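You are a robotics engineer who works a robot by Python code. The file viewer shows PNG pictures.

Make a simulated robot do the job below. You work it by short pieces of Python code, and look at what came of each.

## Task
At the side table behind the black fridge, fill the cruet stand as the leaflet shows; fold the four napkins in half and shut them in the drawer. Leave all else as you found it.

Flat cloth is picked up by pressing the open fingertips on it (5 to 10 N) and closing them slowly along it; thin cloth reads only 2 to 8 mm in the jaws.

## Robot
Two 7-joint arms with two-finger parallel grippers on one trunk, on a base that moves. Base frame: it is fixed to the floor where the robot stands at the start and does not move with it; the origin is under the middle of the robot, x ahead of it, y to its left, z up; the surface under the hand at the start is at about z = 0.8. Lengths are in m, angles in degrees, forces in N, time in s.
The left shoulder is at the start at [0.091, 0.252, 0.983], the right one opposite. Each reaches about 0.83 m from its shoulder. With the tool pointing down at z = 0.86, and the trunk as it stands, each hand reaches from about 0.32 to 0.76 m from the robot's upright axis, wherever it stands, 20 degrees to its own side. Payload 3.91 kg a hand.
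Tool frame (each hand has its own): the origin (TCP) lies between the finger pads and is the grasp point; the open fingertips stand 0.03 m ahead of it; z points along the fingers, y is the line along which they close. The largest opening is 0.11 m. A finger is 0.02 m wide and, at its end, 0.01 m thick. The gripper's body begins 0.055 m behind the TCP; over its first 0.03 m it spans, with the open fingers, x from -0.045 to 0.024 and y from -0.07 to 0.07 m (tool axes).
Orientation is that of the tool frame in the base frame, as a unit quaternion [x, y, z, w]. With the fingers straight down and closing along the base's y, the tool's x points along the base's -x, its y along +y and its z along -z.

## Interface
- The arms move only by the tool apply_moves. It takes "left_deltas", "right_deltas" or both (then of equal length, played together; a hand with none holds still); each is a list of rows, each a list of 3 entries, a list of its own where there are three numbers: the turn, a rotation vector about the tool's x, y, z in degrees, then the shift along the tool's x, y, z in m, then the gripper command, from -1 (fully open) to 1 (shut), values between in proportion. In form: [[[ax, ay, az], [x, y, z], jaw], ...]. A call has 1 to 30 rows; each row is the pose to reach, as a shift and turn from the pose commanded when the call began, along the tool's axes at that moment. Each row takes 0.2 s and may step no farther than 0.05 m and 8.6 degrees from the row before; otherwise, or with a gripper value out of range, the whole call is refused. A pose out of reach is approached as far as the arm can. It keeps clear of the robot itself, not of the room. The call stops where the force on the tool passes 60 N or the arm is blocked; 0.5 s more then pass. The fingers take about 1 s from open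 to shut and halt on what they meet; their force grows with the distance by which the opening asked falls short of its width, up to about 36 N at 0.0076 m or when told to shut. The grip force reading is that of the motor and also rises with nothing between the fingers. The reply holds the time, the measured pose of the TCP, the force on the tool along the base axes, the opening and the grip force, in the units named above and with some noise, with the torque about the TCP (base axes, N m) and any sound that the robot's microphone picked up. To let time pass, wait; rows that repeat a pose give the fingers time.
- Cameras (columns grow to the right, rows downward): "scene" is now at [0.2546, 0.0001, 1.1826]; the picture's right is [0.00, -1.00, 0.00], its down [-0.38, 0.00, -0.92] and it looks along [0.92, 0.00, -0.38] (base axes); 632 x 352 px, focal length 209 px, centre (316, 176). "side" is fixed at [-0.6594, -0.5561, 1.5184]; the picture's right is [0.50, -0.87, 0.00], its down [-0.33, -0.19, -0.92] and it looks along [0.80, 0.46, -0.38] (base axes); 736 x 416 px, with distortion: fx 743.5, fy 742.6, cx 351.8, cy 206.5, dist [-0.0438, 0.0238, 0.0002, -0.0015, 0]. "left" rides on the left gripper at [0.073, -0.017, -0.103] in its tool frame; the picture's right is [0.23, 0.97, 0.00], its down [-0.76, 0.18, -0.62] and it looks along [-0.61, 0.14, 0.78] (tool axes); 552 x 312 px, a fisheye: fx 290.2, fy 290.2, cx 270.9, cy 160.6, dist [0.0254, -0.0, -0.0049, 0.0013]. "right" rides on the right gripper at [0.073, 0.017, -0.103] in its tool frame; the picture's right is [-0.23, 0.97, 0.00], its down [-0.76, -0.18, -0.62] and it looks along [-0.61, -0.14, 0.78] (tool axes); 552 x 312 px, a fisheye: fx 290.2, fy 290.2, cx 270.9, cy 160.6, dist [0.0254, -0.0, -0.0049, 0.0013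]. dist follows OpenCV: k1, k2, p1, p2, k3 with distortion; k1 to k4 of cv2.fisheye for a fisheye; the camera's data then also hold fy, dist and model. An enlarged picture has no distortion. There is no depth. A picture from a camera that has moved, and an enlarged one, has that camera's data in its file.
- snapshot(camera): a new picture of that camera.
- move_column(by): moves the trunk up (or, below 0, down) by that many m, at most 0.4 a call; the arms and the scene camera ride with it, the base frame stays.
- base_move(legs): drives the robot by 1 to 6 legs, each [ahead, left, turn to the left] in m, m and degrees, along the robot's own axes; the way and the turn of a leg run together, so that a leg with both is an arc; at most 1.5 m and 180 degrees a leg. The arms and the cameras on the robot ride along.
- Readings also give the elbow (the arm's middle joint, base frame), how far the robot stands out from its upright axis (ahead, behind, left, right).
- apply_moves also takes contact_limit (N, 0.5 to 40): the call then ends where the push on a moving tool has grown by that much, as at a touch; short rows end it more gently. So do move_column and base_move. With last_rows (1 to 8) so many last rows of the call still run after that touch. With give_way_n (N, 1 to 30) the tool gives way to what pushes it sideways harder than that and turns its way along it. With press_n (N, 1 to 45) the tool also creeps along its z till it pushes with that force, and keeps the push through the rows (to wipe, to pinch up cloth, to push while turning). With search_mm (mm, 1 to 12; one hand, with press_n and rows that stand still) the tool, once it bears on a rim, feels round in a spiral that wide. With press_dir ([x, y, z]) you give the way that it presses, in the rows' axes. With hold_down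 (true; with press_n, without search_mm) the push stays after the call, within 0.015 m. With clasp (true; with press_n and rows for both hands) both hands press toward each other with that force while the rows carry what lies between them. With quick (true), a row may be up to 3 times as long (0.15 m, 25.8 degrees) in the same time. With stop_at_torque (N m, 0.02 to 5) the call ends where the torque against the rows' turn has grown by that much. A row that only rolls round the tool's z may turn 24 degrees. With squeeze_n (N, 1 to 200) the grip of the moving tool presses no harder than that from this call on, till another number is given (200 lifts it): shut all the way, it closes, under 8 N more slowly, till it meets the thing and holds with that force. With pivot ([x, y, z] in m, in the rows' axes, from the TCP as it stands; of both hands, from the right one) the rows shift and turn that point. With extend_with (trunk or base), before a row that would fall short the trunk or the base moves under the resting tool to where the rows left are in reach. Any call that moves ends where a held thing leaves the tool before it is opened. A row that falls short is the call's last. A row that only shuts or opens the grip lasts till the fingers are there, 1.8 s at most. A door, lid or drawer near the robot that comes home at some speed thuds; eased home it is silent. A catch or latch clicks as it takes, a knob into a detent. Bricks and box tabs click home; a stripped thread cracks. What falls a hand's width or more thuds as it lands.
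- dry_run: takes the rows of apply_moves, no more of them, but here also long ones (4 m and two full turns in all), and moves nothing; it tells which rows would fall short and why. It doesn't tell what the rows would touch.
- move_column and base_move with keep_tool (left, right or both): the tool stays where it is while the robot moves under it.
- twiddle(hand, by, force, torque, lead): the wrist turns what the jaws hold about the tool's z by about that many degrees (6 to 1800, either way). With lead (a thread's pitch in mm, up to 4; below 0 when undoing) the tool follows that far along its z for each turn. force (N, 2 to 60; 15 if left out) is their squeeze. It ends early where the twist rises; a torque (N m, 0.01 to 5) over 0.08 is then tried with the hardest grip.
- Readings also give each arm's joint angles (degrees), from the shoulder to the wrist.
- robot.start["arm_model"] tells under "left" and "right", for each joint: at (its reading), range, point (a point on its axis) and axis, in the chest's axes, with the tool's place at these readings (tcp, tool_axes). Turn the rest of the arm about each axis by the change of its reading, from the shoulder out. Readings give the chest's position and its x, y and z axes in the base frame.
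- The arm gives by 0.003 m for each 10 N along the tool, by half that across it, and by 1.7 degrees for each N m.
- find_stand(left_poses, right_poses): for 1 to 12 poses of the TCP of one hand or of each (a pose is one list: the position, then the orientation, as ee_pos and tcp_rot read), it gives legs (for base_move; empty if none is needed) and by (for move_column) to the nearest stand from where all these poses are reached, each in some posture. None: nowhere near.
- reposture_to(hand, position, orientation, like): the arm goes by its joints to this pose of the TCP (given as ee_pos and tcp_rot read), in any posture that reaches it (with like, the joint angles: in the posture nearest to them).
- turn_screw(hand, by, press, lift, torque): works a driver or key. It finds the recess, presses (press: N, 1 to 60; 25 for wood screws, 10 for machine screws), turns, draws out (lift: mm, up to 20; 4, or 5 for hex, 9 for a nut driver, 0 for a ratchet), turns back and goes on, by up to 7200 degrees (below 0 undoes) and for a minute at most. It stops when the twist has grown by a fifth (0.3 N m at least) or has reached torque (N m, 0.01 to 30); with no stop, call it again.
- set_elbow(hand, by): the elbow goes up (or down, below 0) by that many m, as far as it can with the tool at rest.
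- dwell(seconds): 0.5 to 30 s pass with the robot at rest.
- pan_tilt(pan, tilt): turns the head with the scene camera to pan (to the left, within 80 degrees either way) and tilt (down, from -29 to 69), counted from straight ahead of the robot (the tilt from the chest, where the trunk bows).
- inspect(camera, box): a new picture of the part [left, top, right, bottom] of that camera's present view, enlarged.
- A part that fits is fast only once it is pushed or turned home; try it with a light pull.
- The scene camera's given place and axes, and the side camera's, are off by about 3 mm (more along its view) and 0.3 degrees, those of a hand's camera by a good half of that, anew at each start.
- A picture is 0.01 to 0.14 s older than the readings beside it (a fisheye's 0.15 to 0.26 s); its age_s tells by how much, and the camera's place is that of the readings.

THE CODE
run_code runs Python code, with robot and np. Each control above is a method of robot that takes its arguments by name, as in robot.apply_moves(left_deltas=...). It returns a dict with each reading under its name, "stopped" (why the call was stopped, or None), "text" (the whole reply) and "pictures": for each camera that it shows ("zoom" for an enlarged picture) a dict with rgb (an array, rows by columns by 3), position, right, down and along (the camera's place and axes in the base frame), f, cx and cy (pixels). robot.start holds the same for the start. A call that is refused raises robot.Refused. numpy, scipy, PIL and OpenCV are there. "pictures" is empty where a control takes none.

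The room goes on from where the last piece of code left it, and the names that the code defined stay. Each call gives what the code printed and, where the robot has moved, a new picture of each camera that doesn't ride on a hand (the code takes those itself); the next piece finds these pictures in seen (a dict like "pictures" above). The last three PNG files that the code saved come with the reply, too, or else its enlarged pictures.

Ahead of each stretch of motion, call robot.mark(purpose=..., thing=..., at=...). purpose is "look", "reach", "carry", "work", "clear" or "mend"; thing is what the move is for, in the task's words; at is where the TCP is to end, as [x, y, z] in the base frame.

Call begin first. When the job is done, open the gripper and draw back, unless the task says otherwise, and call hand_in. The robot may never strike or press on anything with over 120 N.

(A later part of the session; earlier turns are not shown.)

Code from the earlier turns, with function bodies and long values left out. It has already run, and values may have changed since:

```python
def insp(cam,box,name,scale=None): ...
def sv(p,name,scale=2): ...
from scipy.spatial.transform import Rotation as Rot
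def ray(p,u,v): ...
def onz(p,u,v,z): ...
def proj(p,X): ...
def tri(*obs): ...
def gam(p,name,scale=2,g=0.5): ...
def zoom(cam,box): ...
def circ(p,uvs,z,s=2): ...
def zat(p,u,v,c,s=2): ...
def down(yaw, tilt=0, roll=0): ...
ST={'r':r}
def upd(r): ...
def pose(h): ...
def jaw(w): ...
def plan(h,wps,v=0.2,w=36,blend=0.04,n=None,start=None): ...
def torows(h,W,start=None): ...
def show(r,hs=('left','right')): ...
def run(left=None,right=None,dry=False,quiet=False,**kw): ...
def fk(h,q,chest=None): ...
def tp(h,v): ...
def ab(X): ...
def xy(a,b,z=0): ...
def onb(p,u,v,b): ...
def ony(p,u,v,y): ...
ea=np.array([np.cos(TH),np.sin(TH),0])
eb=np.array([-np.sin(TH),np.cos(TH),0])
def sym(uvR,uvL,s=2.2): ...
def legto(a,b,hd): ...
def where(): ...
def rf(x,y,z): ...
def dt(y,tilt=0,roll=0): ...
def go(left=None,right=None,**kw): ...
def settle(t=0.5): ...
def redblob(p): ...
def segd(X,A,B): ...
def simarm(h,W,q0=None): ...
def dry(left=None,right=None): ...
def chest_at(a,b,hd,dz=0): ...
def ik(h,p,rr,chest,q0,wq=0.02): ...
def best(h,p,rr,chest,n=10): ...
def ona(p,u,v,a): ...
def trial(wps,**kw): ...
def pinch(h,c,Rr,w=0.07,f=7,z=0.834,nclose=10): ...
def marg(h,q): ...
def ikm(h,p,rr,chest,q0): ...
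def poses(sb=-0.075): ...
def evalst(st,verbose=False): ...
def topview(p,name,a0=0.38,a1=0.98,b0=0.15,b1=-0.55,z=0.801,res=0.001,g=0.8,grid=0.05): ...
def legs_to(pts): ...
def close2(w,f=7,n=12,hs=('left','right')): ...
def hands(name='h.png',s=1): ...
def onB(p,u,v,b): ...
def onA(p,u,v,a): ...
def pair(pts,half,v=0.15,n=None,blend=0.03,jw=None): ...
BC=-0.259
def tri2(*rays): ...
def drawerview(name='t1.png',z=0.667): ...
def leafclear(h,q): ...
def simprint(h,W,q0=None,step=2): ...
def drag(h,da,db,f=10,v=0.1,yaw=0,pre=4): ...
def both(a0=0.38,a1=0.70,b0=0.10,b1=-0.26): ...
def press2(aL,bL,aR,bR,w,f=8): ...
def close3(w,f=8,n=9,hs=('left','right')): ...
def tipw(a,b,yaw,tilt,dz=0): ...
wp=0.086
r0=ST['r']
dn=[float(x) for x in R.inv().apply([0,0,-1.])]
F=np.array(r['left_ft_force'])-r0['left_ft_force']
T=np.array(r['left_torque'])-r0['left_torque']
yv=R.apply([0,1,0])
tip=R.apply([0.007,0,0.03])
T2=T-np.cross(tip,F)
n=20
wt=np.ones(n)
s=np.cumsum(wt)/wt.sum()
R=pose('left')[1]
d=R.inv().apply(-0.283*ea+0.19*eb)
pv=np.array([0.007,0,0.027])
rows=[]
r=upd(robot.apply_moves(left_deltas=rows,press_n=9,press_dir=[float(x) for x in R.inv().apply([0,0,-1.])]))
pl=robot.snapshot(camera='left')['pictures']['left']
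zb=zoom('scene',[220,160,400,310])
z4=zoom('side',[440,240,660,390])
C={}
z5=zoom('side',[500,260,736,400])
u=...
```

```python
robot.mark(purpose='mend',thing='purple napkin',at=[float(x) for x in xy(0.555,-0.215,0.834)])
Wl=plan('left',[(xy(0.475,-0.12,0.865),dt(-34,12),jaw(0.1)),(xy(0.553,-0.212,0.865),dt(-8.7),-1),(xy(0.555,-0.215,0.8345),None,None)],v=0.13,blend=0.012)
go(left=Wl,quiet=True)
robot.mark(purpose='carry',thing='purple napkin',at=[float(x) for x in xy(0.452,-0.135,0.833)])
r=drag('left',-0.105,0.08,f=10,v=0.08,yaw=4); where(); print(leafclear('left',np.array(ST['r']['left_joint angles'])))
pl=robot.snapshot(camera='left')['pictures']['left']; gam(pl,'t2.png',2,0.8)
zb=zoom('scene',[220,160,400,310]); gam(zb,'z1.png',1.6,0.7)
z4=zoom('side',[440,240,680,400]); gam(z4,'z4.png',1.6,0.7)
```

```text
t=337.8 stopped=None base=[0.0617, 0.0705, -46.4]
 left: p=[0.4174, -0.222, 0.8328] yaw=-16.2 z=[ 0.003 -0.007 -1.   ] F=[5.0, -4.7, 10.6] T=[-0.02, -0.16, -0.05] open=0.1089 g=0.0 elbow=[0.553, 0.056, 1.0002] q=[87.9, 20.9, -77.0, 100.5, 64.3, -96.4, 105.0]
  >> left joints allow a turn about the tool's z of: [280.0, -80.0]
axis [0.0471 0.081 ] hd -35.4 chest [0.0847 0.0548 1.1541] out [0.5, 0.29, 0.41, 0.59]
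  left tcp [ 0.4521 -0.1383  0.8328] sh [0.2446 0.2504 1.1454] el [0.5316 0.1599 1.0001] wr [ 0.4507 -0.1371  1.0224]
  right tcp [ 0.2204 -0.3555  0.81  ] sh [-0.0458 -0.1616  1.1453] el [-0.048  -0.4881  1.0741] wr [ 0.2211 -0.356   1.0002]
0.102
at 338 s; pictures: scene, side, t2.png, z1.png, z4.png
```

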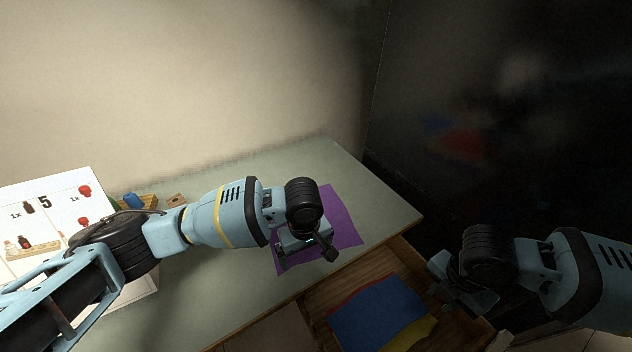

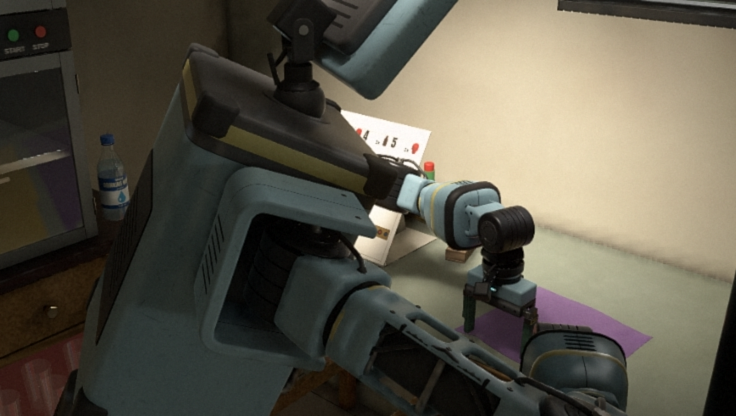

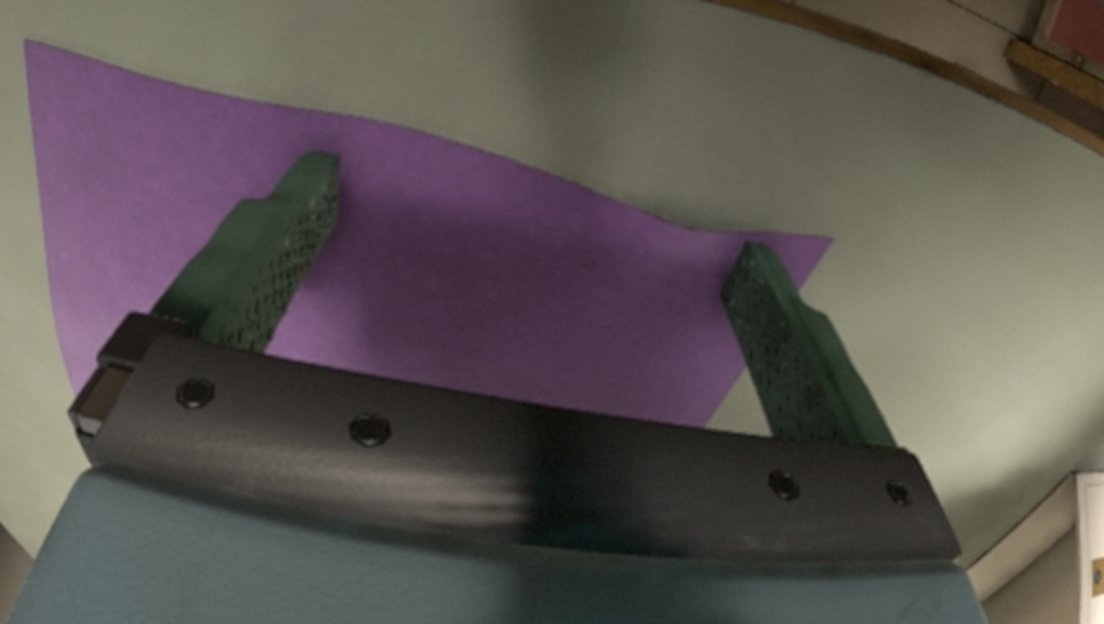

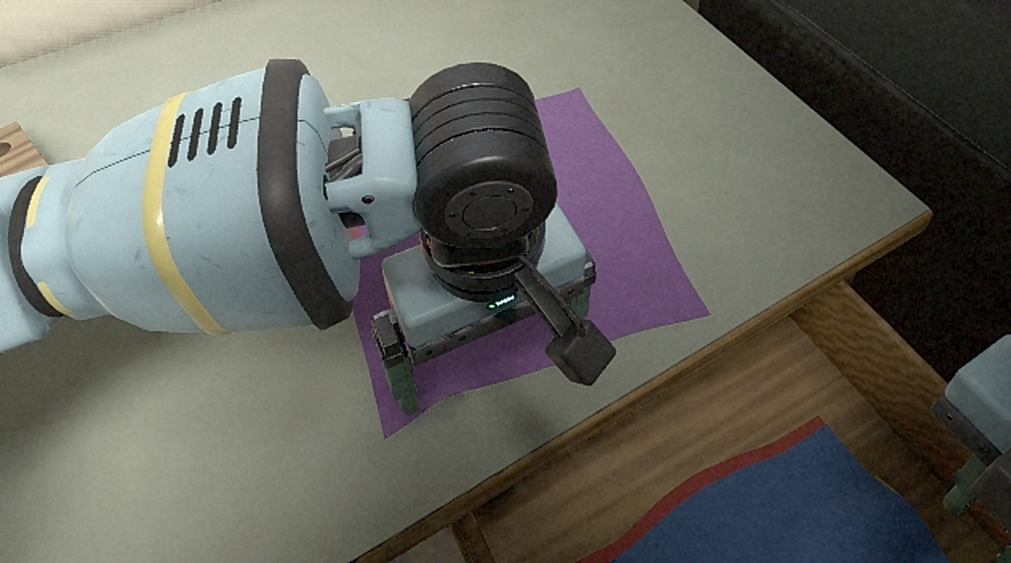

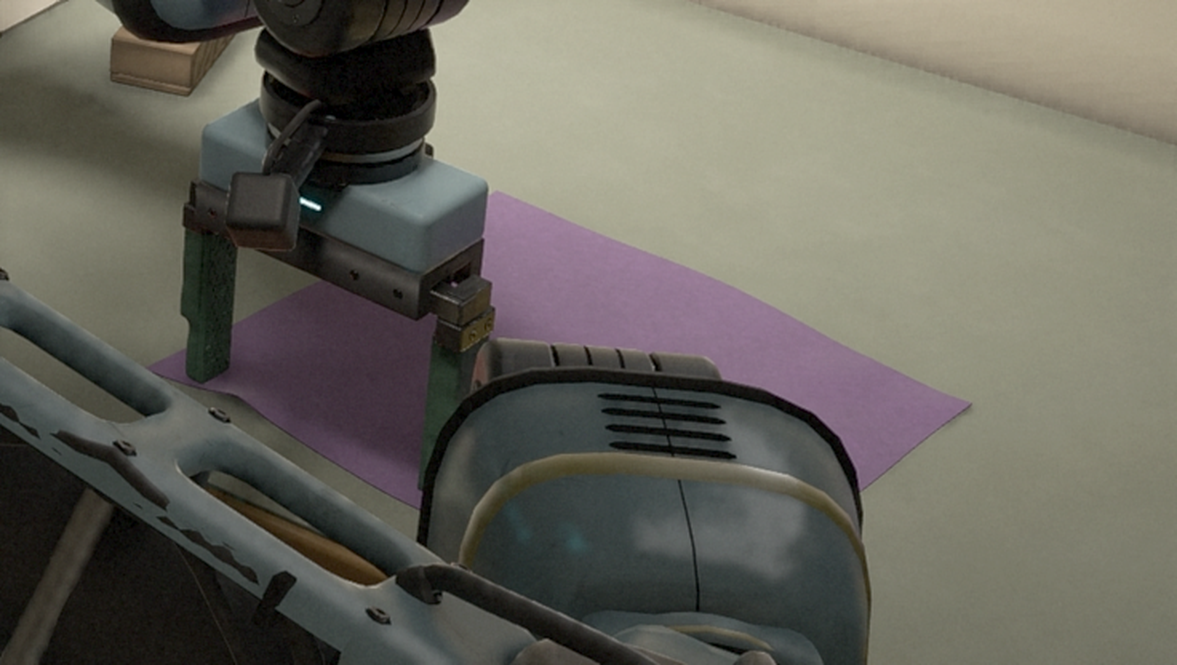

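```python
NL=ab(onz(zb,385/1.6,438/1.6,0.801)); NR=ab(onz(zb,711/1.6,315/1.6,0.801)); FR=ab(onz(z4,971/1.6,404/1.6,0.801)); FL=ab(onz(z4,496/1.6,191/1.6,0.801))
print(NL,NR,FL,FR,ab(onz(zb,580/1.6,88/1.6,0.801)))
mL=(NL+FL)/2; mR=(NR+FR)/2; u=(mL-mR)/np.linalg.norm(mL-mR); yw=-np.degrees(np.arctan2(u[0],u[1])); pL=mL-0.028*u; pR=mR+0.028*u; print(pL,pR,yw)
robot.mark(purpose='reach',thing='purple napkin',at=[float(x) for x in xy(pR[0],pR[1],0.834)])
r=upd(robot.set_elbow(hand='left',by=0.085))
w=0.046
Wl=plan('left',[(xy(0.452,-0.138,0.87),None,-1),(xy(pL[0],pL[1],0.889),dt(-90+yw),jaw(w))],v=0.15,w=36,blend=0.02)
Wr=plan('right',[(xy(0.26,-0.355,0.89),dt(90+yw),jaw(w)),(xy(0.49,-0.31,0.90),None,None),(xy(pR[0],pR[1],0.885),None,None)],n=len(Wl))
simprint('left',Wl,step=5)
go(left=Wl,right=Wr); where(); print(leafclear('left',np.array(ST['r']['left_joint angles'])))
pl,pr=both(0.38,0.72,0.0,-0.38); hands(s=1.3);
```

```text
[ 0.4454 -0.0534  0.801 ] [ 0.407  -0.2947  0.801 ] [ 0.6938 -0.0946  0.801 ] [ 0.6557 -0.3396  0.801 ] [ 0.6573 -0.3426  0.801 ]
[ 0.5652 -0.1017  0.801 ] [ 0.5357 -0.2895  0.801 ] -8.93925252657771
[ 0.45 -0.14  0.85] [106.  22. -98. 101.  79. -81. 111.] 0.0 [0.56 0.15 1.09] 0.116
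[ 0.48 -0.13  0.88] [110.  26. -97. 101.  83. -82.  79.] 0.0 [0.57 0.17 1.11] 0.11
[ 0.52 -0.11  0.88] [112.  29. -97.  98.  85. -81.  39.] 0.0 [0.57 0.19 1.12] 0.104
[ 0.56 -0.1   0.89] [113.  32. -97.  94.  87. -81.   1.] 0.0 [0.57 0.2  1.13] 0.104
[ 0.57 -0.1   0.89] [113.  32. -97.  94.  87. -81.  -2.] 0.0 [0.57 0.2  1.13] 0.104
t=342.7 stopped=None base=[0.0617, 0.0706, -46.4]
 left: p=[0.5342, -0.2049, 0.8839] yaw=-109.5 z=[-0.006  0.008 -1.   ] F=[0.0, 0.3, 0.3] T=[-0.03, -0.01, 0.01] open=0.047 g=0.0 elbow=[0.6031, 0.0899, 1.1249] q=[112.8, 32.2, -97.8, 94.1, 87.0, -81.0, -1.0]
 right: p=[0.4703, -0.387, 0.8846] yaw=70.0 z=[ 0.     0.003 -1.   ] F=[-0.2, 0.3, -0.2] T=[-0.02, -0.01, 0.0] open=0.0468 g=0.1 elbow=[0.1617, -0.3791, 1.096] q=[107.1, 2.9, -86.8, 53.0, 81.4, -86.9, -66.2]
  >> left joints allow a turn about the tool's z of: [170.0, -170.0]
  >> right joints allow a turn about the tool's z of: [240.0, -100.0]
axis [0.0471 0.0811] hd -35.4 chest [0.0848 0.0549 1.1541] out [0.67, 0.29, 0.48, 0.31]
  left tcp [ 0.5635 -0.0992  0.8839] sh [0.2447 0.2505 1.1453] el [0.5749 0.2038 1.1249] wr [ 0.5648 -0.1003  1.0736]
  right tcp [ 0.5355 -0.2902  0.8846] sh [-0.0457 -0.1614  1.1453] el [ 0.2317 -0.341   1.0955] wr [ 0.5356 -0.2907  1.0743]
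0.102
at 343 s; pictures: scene, side, t1.png, h.png
```

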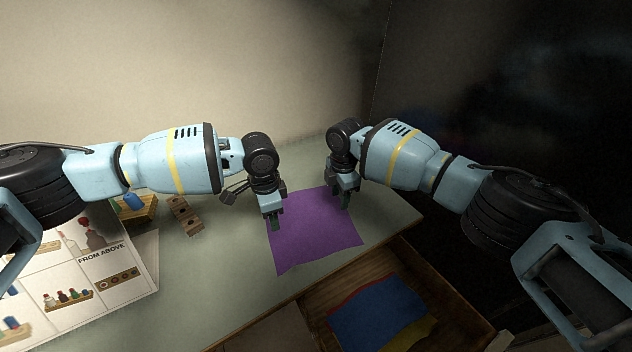

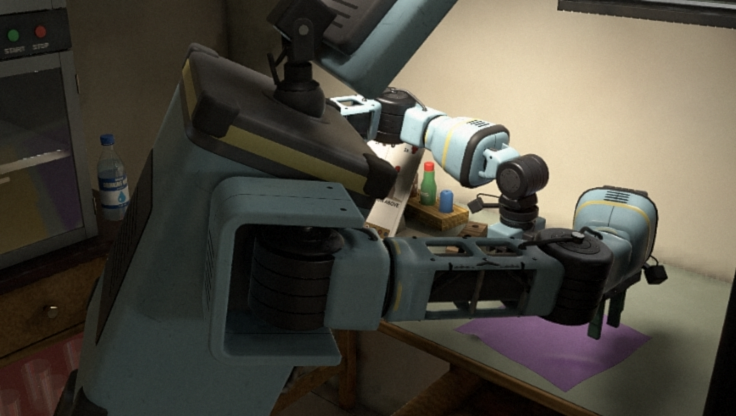

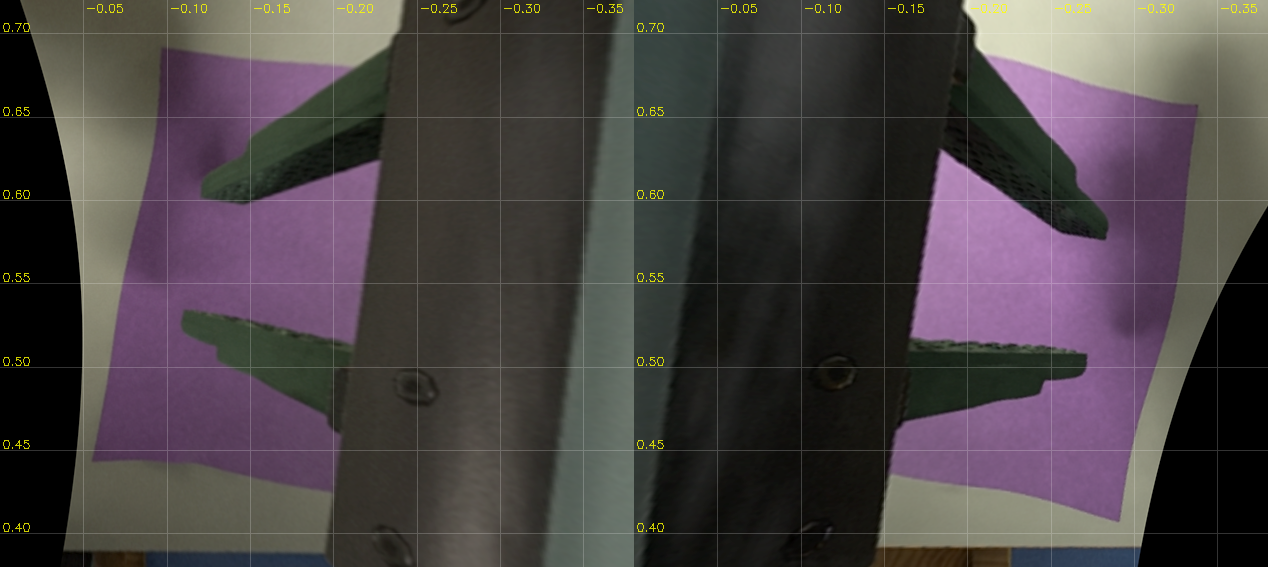

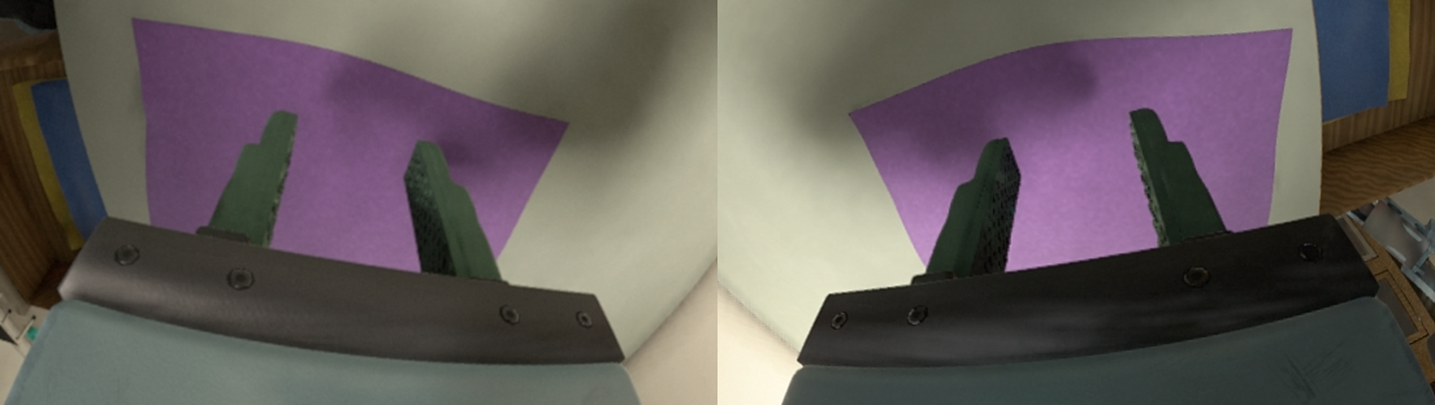

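```python
Wl=plan('left',[(xy(0.5635,-0.104,0.835),dt(-90+yw),jaw(w))],v=0.08)
Wr=plan('right',[(xy(0.535,-0.295,0.835),dt(90+yw),jaw(w))],n=len(Wl))
r0=go(left=Wl,right=Wr,quiet=True)
robot.mark(purpose='work',thing='purple napkin',at=[float(x) for x in xy(0.535,-0.295,0.833)])
rows=[[[0,0,0],[0,0,0],jaw(w)]]*4
r=upd(robot.apply_moves(left_deltas=rows,right_deltas=rows,press_n=8)); ok=True
for h in ('left','right'):
    F=np.array(r[h+'_ft_force'])-r0[h+'_ft_force']; T=np.array(r[h+'_torque'])-r0[h+'_torque']; lc=(-0.03*(F@ea)-T@eb)/F[2]
    print(h,ab(r[h+'_ee_pos']),'F',F.round(1),'load centre',round(lc,3)); ok&=abs(lc)<0.015 and F[2]>5
if ok: r=close3(w)
pl,pr=both(0.38,0.72,0.0,-0.38); hands(s=1.3); where()
```

```text
left [ 0.5623 -0.1048  0.8324] F [-0.4  1.8  8.7] load centre -0.002
right [ 0.5352 -0.2956  0.8331] F [-0.8 -1.5  9.7] load centre 0.003
t=349.3 stopped=None base=[0.0618, 0.0705, -46.4]
 left: p=[0.5336, -0.2098, 0.8325] yaw=-110.2 z=[-0.004 -0.005 -1.   ] F=[0.3, -0.9, 9.8] T=[0.02, -0.06, 0.01] open=0.0 g=27.8 elbow=[0.598, 0.083, 1.0959] q=[107.3, 30.4, -98.9, 90.5, 82.4, -76.7, -2.5]
 right: p=[0.4692, -0.3921, 0.8331] yaw=70.2 z=[ 0.004  0.001 -1.   ] F=[0.9, 0.5, 6.1] T=[0.0, 0.01, -0.01] open=0.002 g=36.2 elbow=[0.1649, -0.3678, 1.068] q=[102.3, 1.4, -87.4, 48.1, 78.3, -82.4, -69.2]
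  >> left joints allow a turn about the tool's z of: [170.0, -170.0]
  >> right joints allow a turn about the tool's z of: [240.0, -100.0]
axis [0.0472 0.081 ] hd -35.4 chest [0.0839 0.0556 1.1542] out [0.67, 0.29, 0.47, 0.31]
  left tcp [ 0.5638 -0.1041  0.8325] sh [0.2438 0.2512 1.1455] el [0.5696 0.1963 1.0957] wr [ 0.564  -0.1033  1.022 ]
  right tcp [ 0.5354 -0.2954  0.8331] sh [-0.0466 -0.1607  1.1454] el [ 0.2312 -0.3298  1.0682] wr [ 0.5346 -0.2954  1.0229]
at 349 s; pictures: scene, side, t1.png, h.png
```

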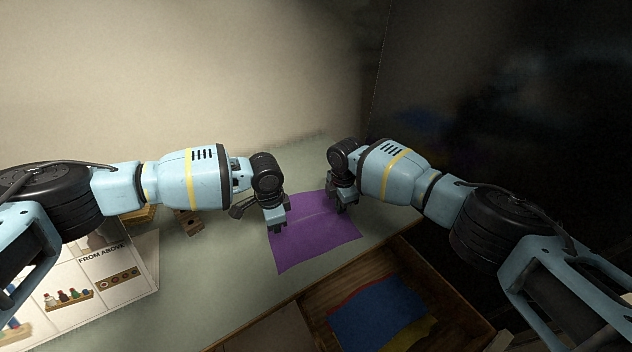

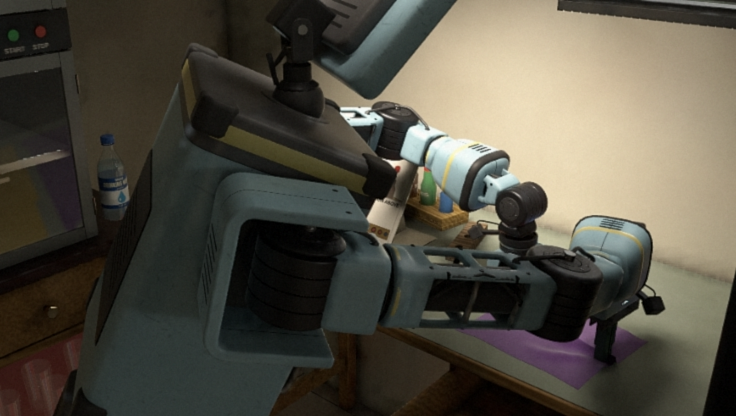

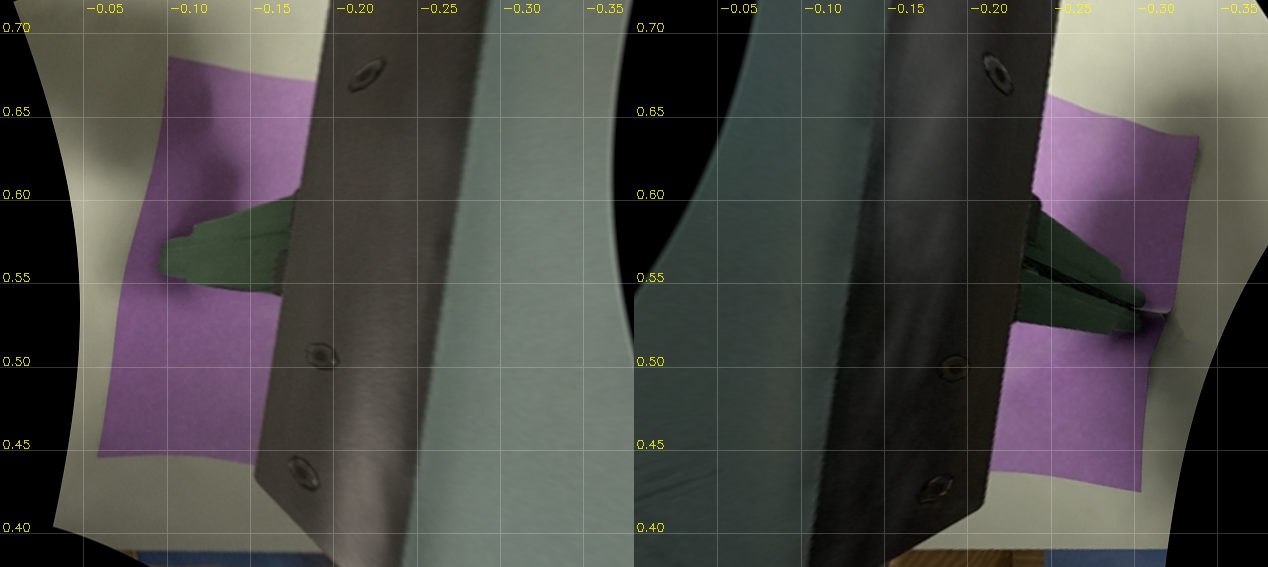

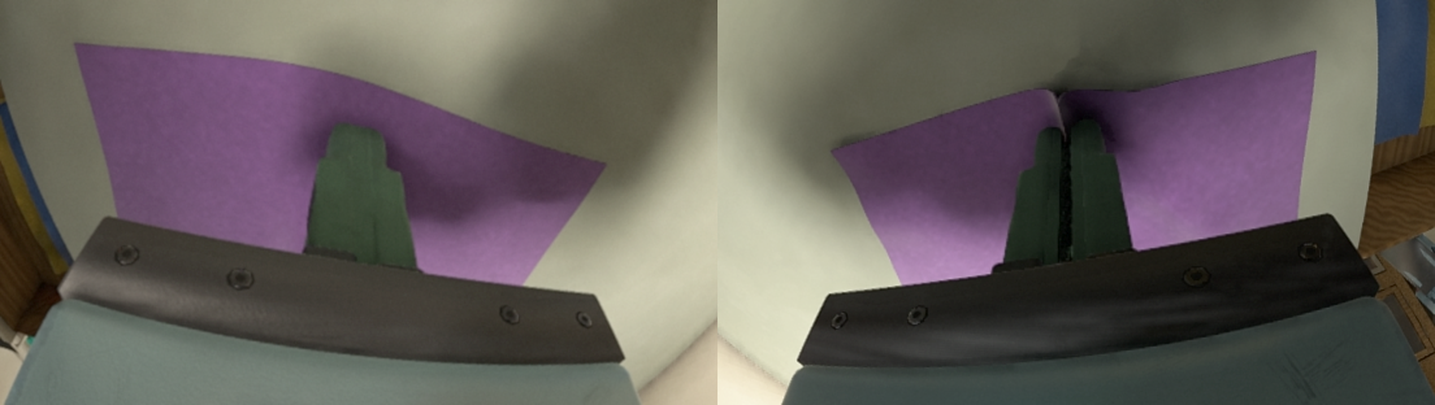

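```python
robot.mark(purpose='mend',thing='purple napkin',at=[float(x) for x in xy(0.5615,-0.107,0.833)])
w2=0.06; R=dt(-90+yw)
W=[(xy(0.5635,-0.104,0.843),R,1.0),(xy(0.563,-0.105,0.849),R,jaw(0.02)),(xy(0.562,-0.106,0.851),R,jaw(0.045)),(xy(0.5615,-0.107,0.851),R,jaw(w2)),(xy(0.5615,-0.107,0.848),R,jaw(w2)),(xy(0.5615,-0.107,0.842),R,jaw(w2)),(xy(0.5615,-0.107,0.8378),R,jaw(w2))]
go(left=W,quiet=True); print(ab(ST['r']['left_ee_pos']),ST['r']['left_ft_force'],ST['r']['left_opening'])
r=close2(w2,f=7,n=12,hs=('left',))
pl,pr=both(0.38,0.72,0.0,-0.38); hands(s=1.3); where()
```

```text
[ 0.5607 -0.1053  0.8333] [-0.2, 0.3, 0.4] 0.0599
t=357.2 stopped=None base=[0.0617, 0.0706, -46.4]
 left: p=[0.5297, -0.21, 0.8324] yaw=-110.0 z=[-0.002 -0.001 -1.   ] F=[-3.7, -0.3, 6.8] T=[-0.02, 0.07, 0.01] open=0.002 g=35.8 elbow=[0.5971, 0.083, 1.0931] q=[106.7, 30.2, -98.1, 90.9, 81.8, -77.4, -1.6]
  >> left_mean force: [-3.54, -0.27, 6.23]
  >> right_mean force: [1.13, 0.31, 6.76]
  >> left joints allow a turn about the tool's z of: [170.0, -170.0]
axis [0.0471 0.0811] hd -35.4 chest [0.0837 0.0556 1.1542] out [0.67, 0.29, 0.46, 0.31]
  left tcp [ 0.56   -0.1051  0.8324] sh [0.2436 0.2512 1.1455] el [0.5688 0.1953 1.093 ] wr [ 0.5599 -0.1049  1.0222]
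  right tcp [ 0.5354 -0.2954  0.8331] sh [-0.0467 -0.1607  1.1454] el [ 0.231  -0.3298  1.0683] wr [ 0.5344 -0.2955  1.023 ]
at 357 s; pictures: scene, side, t1.png, h.png
```

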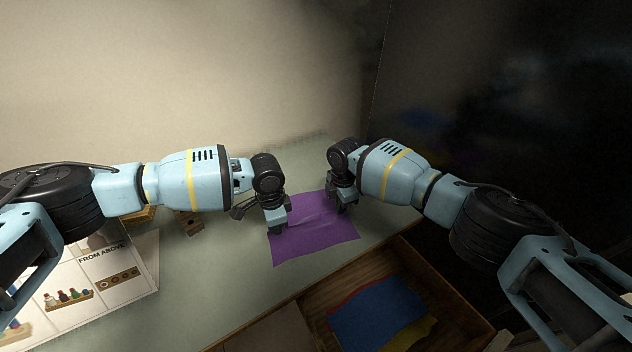

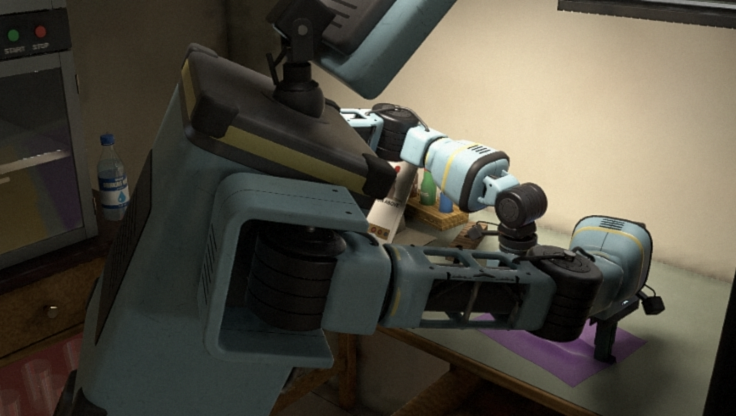

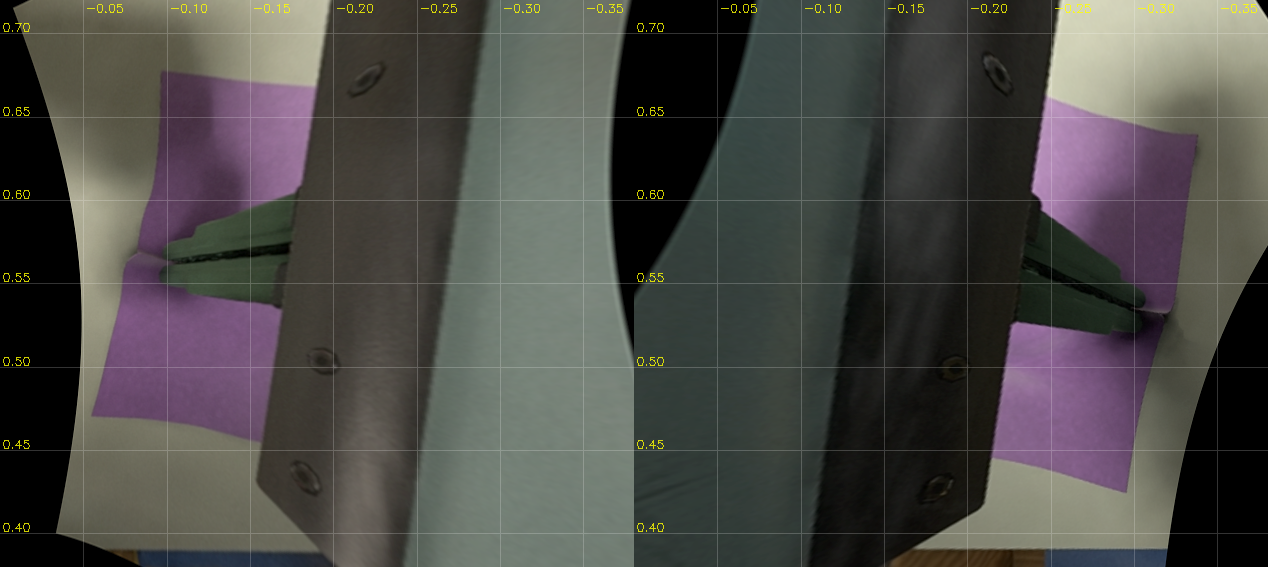

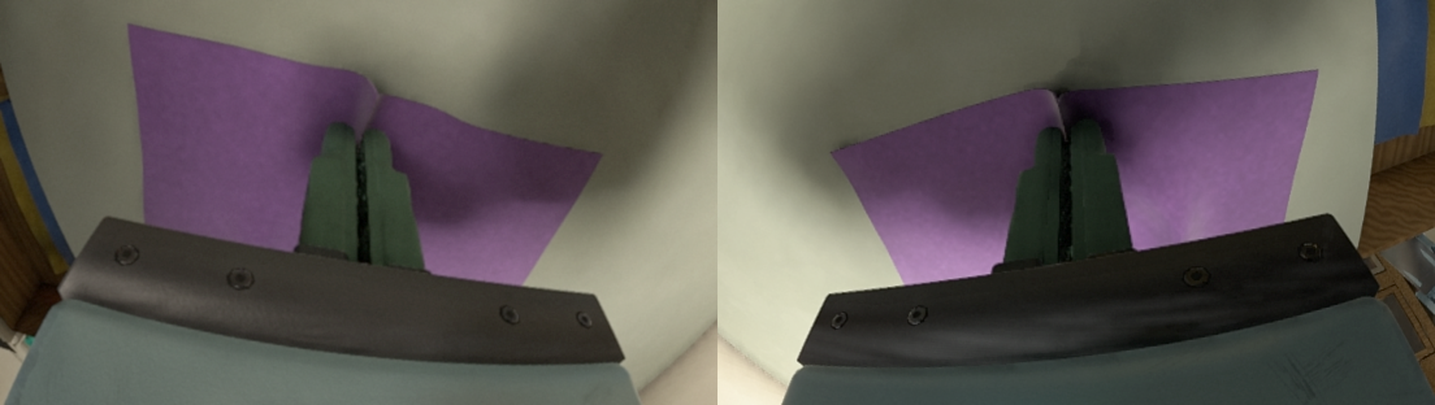

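```python
H=0.0958
def pair2(pts,half,v=0.15,n=None,blend=0.03):
    """pts: (a,b,z,lean,jaw,yaw)"""
    W={}
    for h,s,y0 in (('left',1,-90),('right',-1,90)):
        wp_=[(xy(a-s*half*np.sin(np.radians(y)),b+s*half*np.cos(np.radians(y)),z),Rot.from_rotvec(-np.radians(ln)*eb)*dt(y0+y),j) for a,b,z,ln,j,y in pts]
        W[h]=plan(h,wp_,v=v,n=n,blend=blend); n=len(W[h])
    return W
A=[(0.5477,-0.2003,0.90,0,1,-7.5),(0.535,-0.205,0.97,0,1,-7),(0.34,BC+0.005,0.965,0,1,0),(0.19,BC,0.90,0,1,0),(0.15,BC,0.835,0,1,0)]
B=[(0.172,BC,0.806,0,1,0),(0.21,BC,0.777,-3,1,0),(0.25,BC,0.745,-8,1,0),(0.272,BC,0.726,-13,1,0),(0.282,BC,0.718,-14,1,0)]
Wt=pair2(A+B,H,v=0.2,blend=0.02)
for h in Wt: simprint(h,Wt[h],step=3)
run(**Wt,dry=True)
```

```text
[ 0.56 -0.11  0.85] [108.  31. -97.  92.  83. -79.  -1.] 0.0 [0.57 0.2  1.1 ] 0.098
[ 0.55 -0.11  0.96] [118.  31. -92.  96.  91. -88.   3.] 0.0 [0.57 0.2  1.15] 0.119
[ 0.45 -0.13  0.97] [119.  23. -91. 106.  93. -89.  23.] 0.0 [0.56 0.15 1.16] 0.139
[ 0.34 -0.16  0.96] [119.  10. -91. 109.  92. -88.  44.] 0.0 [0.53 0.08 1.16] 0.194
[ 0.23 -0.16  0.92] [115.  -4. -96. 111.  87. -85.  60.] 0.0 [0.48 0.02 1.14] 0.262
[ 0.16 -0.16  0.84] [ 107.  -16. -105.  105.   79.  -81.   68.] 0.0 [ 0.43 -0.02  1.09] 0.312
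[ 0.22 -0.16  0.77] [ 101.   -5. -112.  100.   74.  -69.   55.] 0.0 [0.47 0.02 1.05] 0.246
[ 0.28 -0.16  0.72] [  96.    4. -111.   92.   80.  -61.   36.] 0.0 [0.49 0.07 1.02] 0.188
[ 0.28 -0.16  0.72] [  96.    4. -111.   92.   80.  -61.   36.] 0.0 [0.49 0.07 1.02] 0.188
[ 0.54 -0.3   0.85] [104.   2. -87.  50.  79. -84. -69.] 0.0 [ 0.23 -0.33  1.08] 0.504
[ 0.53 -0.3   0.95] [112.   6. -83.  58.  83. -94. -66.] 0.0 [ 0.22 -0.36  1.13] 0.52
[ 0.43 -0.32  0.97] [112.  25. -82.  87.  86. -96. -60.] 0.0 [ 0.15 -0.43  1.13] 0.577
[ 0.33 -0.35  0.96] [109.  43. -81. 109.  87. -96. -59.] 0.0 [ 0.05 -0.48  1.12] 0.645
[ 0.23 -0.35  0.92] [103.  60. -83. 128.  82. -91. -58.] 0.0 [-0.05 -0.49  1.11] 0.691
[ 0.16 -0.35  0.84] [ 93.  71. -90. 134.  69. -80. -60.] 0.0 [-0.12 -0.48  1.09] 0.714
[ 0.23 -0.35  0.76] [ 89.  53. -93. 114.  67. -80. -61.] 0.0 [-0.02 -0.48  1.04] 0.65
[ 0.28 -0.35  0.72] [ 89.  37. -94.  92.  72. -84. -66.] 0.0 [ 0.06 -0.45  1.01] 0.604
[ 0.28 -0.35  0.72] [ 89.  37. -94.  92.  72. -84. -66.] 0.0 [ 0.06 -0.45  1.01] 0.604
every row is in reach
at 357 s; pictures: scene, side
```

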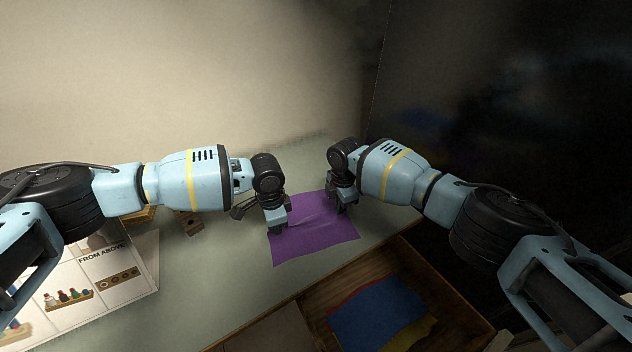

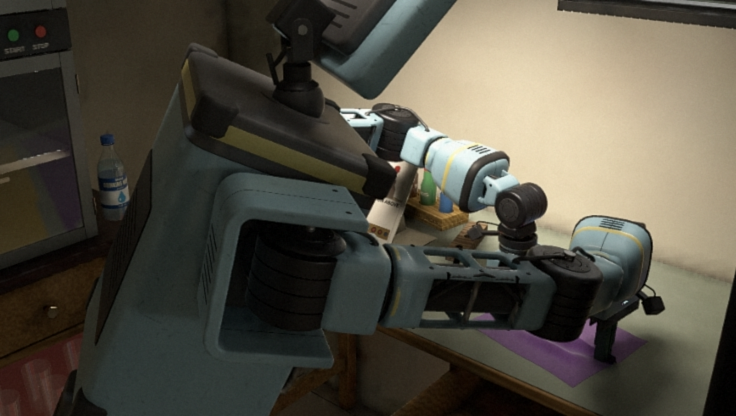

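```python
robot.mark(purpose='carry',thing='purple napkin',at=[float(x) for x in xy(0.282,BC-H,0.718)])
go(**pair2(A,H,v=0.16))
r=ST['r']; assert r['left_opening']>0.0012 and r['right_opening']>0.0012
go(**pair2(B,H,v=0.09,blend=0.015))
pl,pr=hands(s=1.3)
z1=zoom('left',[50,0,330,220]); gam(z1,'z1.png',1.4,0.6)
z2=zoom('right',[220,0,500,220]); gam(z2,'z2.png',1.4,0.6)
```

```text
t=361.9 stopped=None base=[0.0617, 0.0706, -46.4]
 left: p=[0.1174, -0.1893, 0.8296] yaw=-101.0 z=[ 0.001  0.008 -1.   ] F=[0.0, 0.3, 0.3] T=[-0.04, -0.02, -0.01] open=0.002 g=35.8 elbow=[0.4071, -0.1059, 1.08] q=[105.2, -17.0, -106.1, 103.4, 77.3, -80.2, 68.1]
 right: p=[0.0794, -0.3757, 0.8324] yaw=79.0 z=[-0.013 -0.003 -1.   ] F=[0.0, 0.4, -0.2] T=[-0.04, 0.02, -0.03] open=0.002 g=36.0 elbow=[-0.2109, -0.4491, 1.0869] q=[89.8, 71.2, -88.0, 135.0, 67.8, -80.7, -59.5]
  >> left joints allow a turn about the tool's z of: [20.0, -120.0]
  >> right joints allow a turn about the tool's z of: [230.0, -110.0]
t=364.8 stopped=None base=[0.0617, 0.0706, -46.4]
 left: p=[0.2469, -0.2134, 0.7183] yaw=-101.0 z=[-0.234  0.041 -0.971] F=[-0.3, 0.6, -0.2] T=[-0.07, -0.03, 0.04] open=0.002 g=36.6 elbow=[0.5, -0.0268, 1.0211] q=[95.8, 4.2, -111.4, 92.6, 79.1, -60.6, 36.7]
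 right: p=[0.2102, -0.4029, 0.719] yaw=78.8 z=[-0.232  0.048 -0.971] F=[-0.5, 1.0, -0.3] T=[-0.12, -0.07, 0.02] open=0.002 g=35.9 elbow=[-0.0308, -0.453, 1.014] q=[88.5, 37.4, -93.9, 92.6, 72.1, -83.6, -66.4]
  >> left joints allow a turn about the tool's z of: [210.0, -140.0]
  >> right joints allow a turn about the tool's z of: [260.0, -100.0]
at 365 s; pictures: scene, side, h.png, z1.png, z2.png
```

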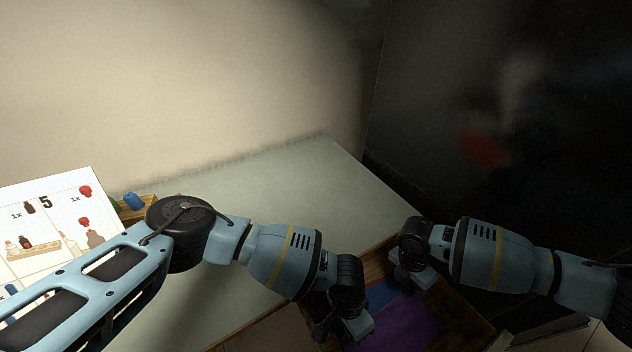

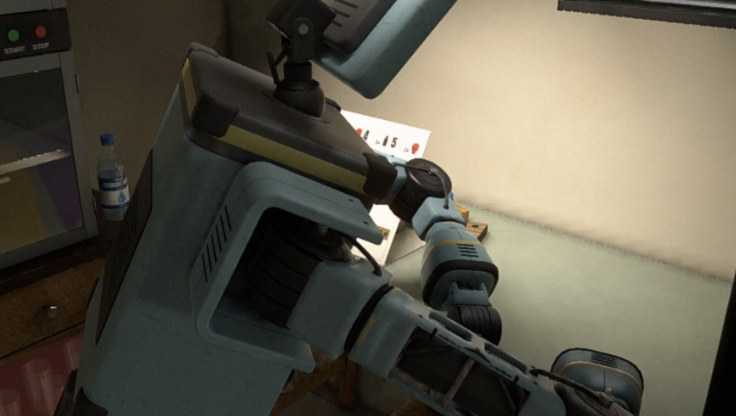

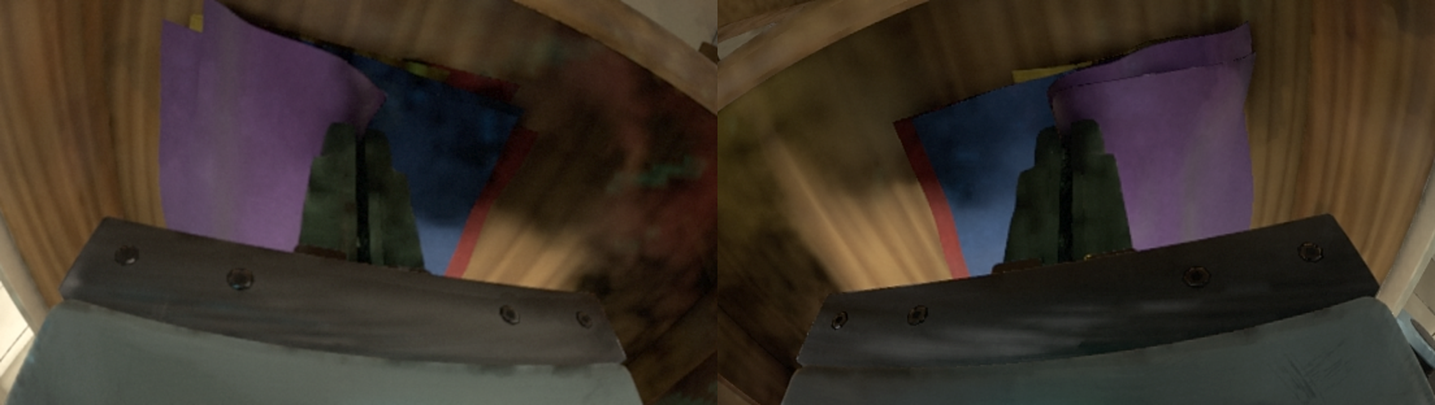

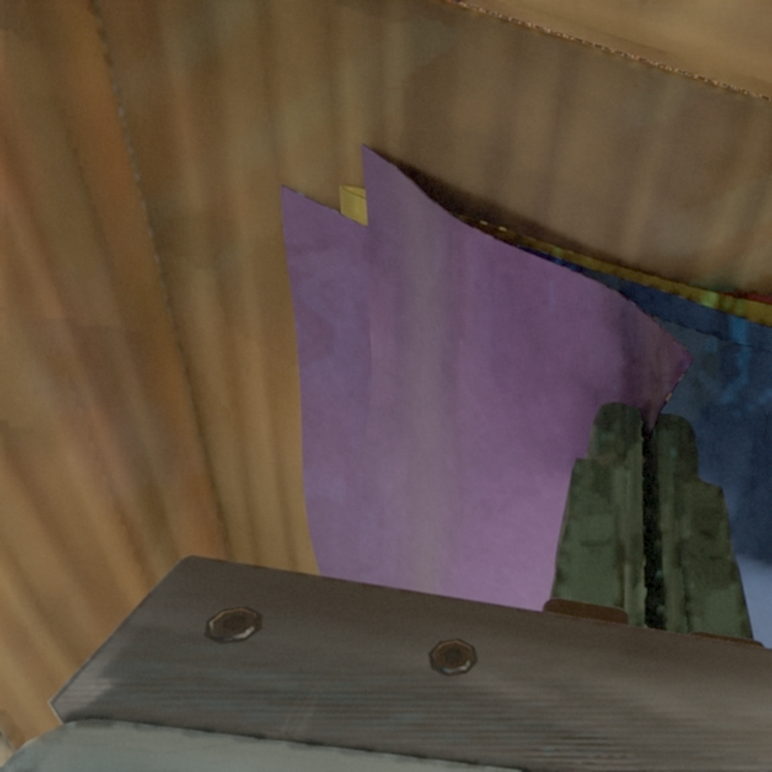

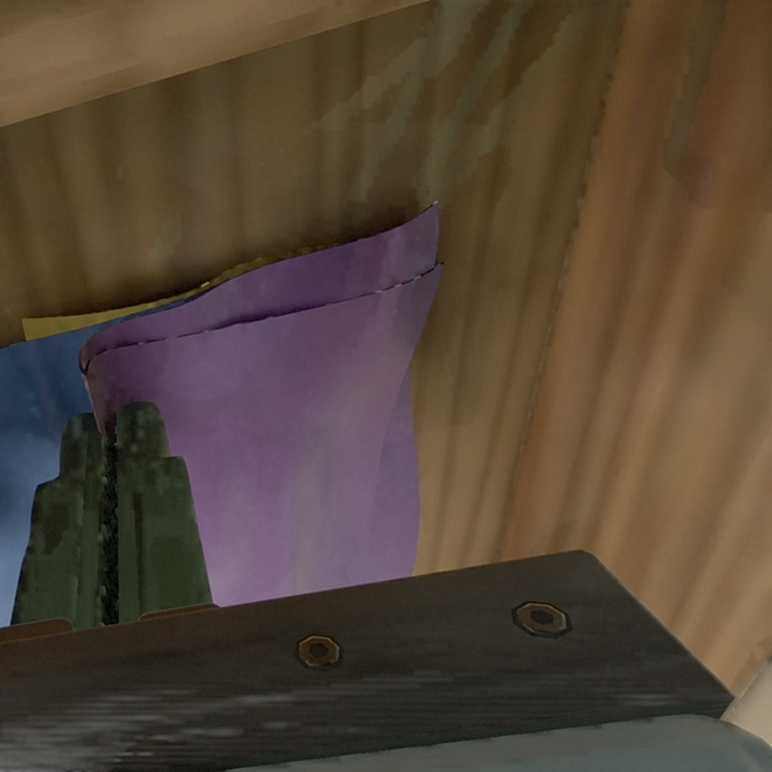

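```python
print('L top',ab(onz(z1,363/1.4,144/1.4,0.672)),'L bottom',ab(onz(z1,281/1.4,184/1.4,0.666)))
print('R top',ab(onz(z2,443/1.4,263/1.4,0.672)),'R bottom',ab(onz(z2,438/1.4,201/1.4,0.668)))
robot.mark(purpose='clear',thing='purple napkin',at=[float(x) for x in xy(0.29,BC-H,0.82)])
j=jaw(0.026)
go(**pair([(0.284,BC,0.722,-14,j)],H,n=2),quiet=True)
go(**pair([(0.298,BC,0.728,-8,j),(0.308,BC,0.745,-2,j),(0.30,BC,0.785,0,j),(0.27,BC,0.83,0,j)],H,v=0.09,blend=0.01))
pl,pr=drawerview(z=0.675)
z1=zoom('left',[100,0,400,200]); gam(z1,'z1.png',1.6,0.6)
z2=zoom('right',[150,0,450,200]); gam(z2,'z2.png',1.6,0.6)
```

```text
L top [ 0.1925 -0.1197  0.672 ] L bottom [ 0.164  -0.1361  0.666 ]
R top [ 0.17   -0.3678  0.672 ] R bottom [ 0.1704 -0.3831  0.668 ]
t=367.9 stopped=None base=[0.0618, 0.0706, -46.4]
 left: p=[0.2328, -0.213, 0.8299] yaw=-100.9 z=[ 0.002  0.004 -1.   ] F=[0.1, 0.2, 0.3] T=[-0.02, 0.01, 0.0] open=0.0258 g=0.1 elbow=[0.49, -0.0629, 1.1] q=[109.7, -1.3, -106.6, 105.6, 79.4, -76.3, 54.5]
 right: p=[0.1989, -0.3998, 0.8303] yaw=79.5 z=[-0.005  0.003 -1.   ] F=[-0.2, 0.3, -0.3] T=[-0.02, -0.01, 0.0] open=0.026 g=0.1 elbow=[-0.0972, -0.4729, 1.0649] q=[95.6, 51.0, -87.8, 115.6, 72.7, -83.5, -60.1]
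  >> left joints allow a turn about the tool's z of: [220.0, -120.0]
  >> right joints allow a turn about the tool's z of: [250.0, -110.0]
at 368 s; pictures: scene, side, t1.png, z1.png, z2.png
```

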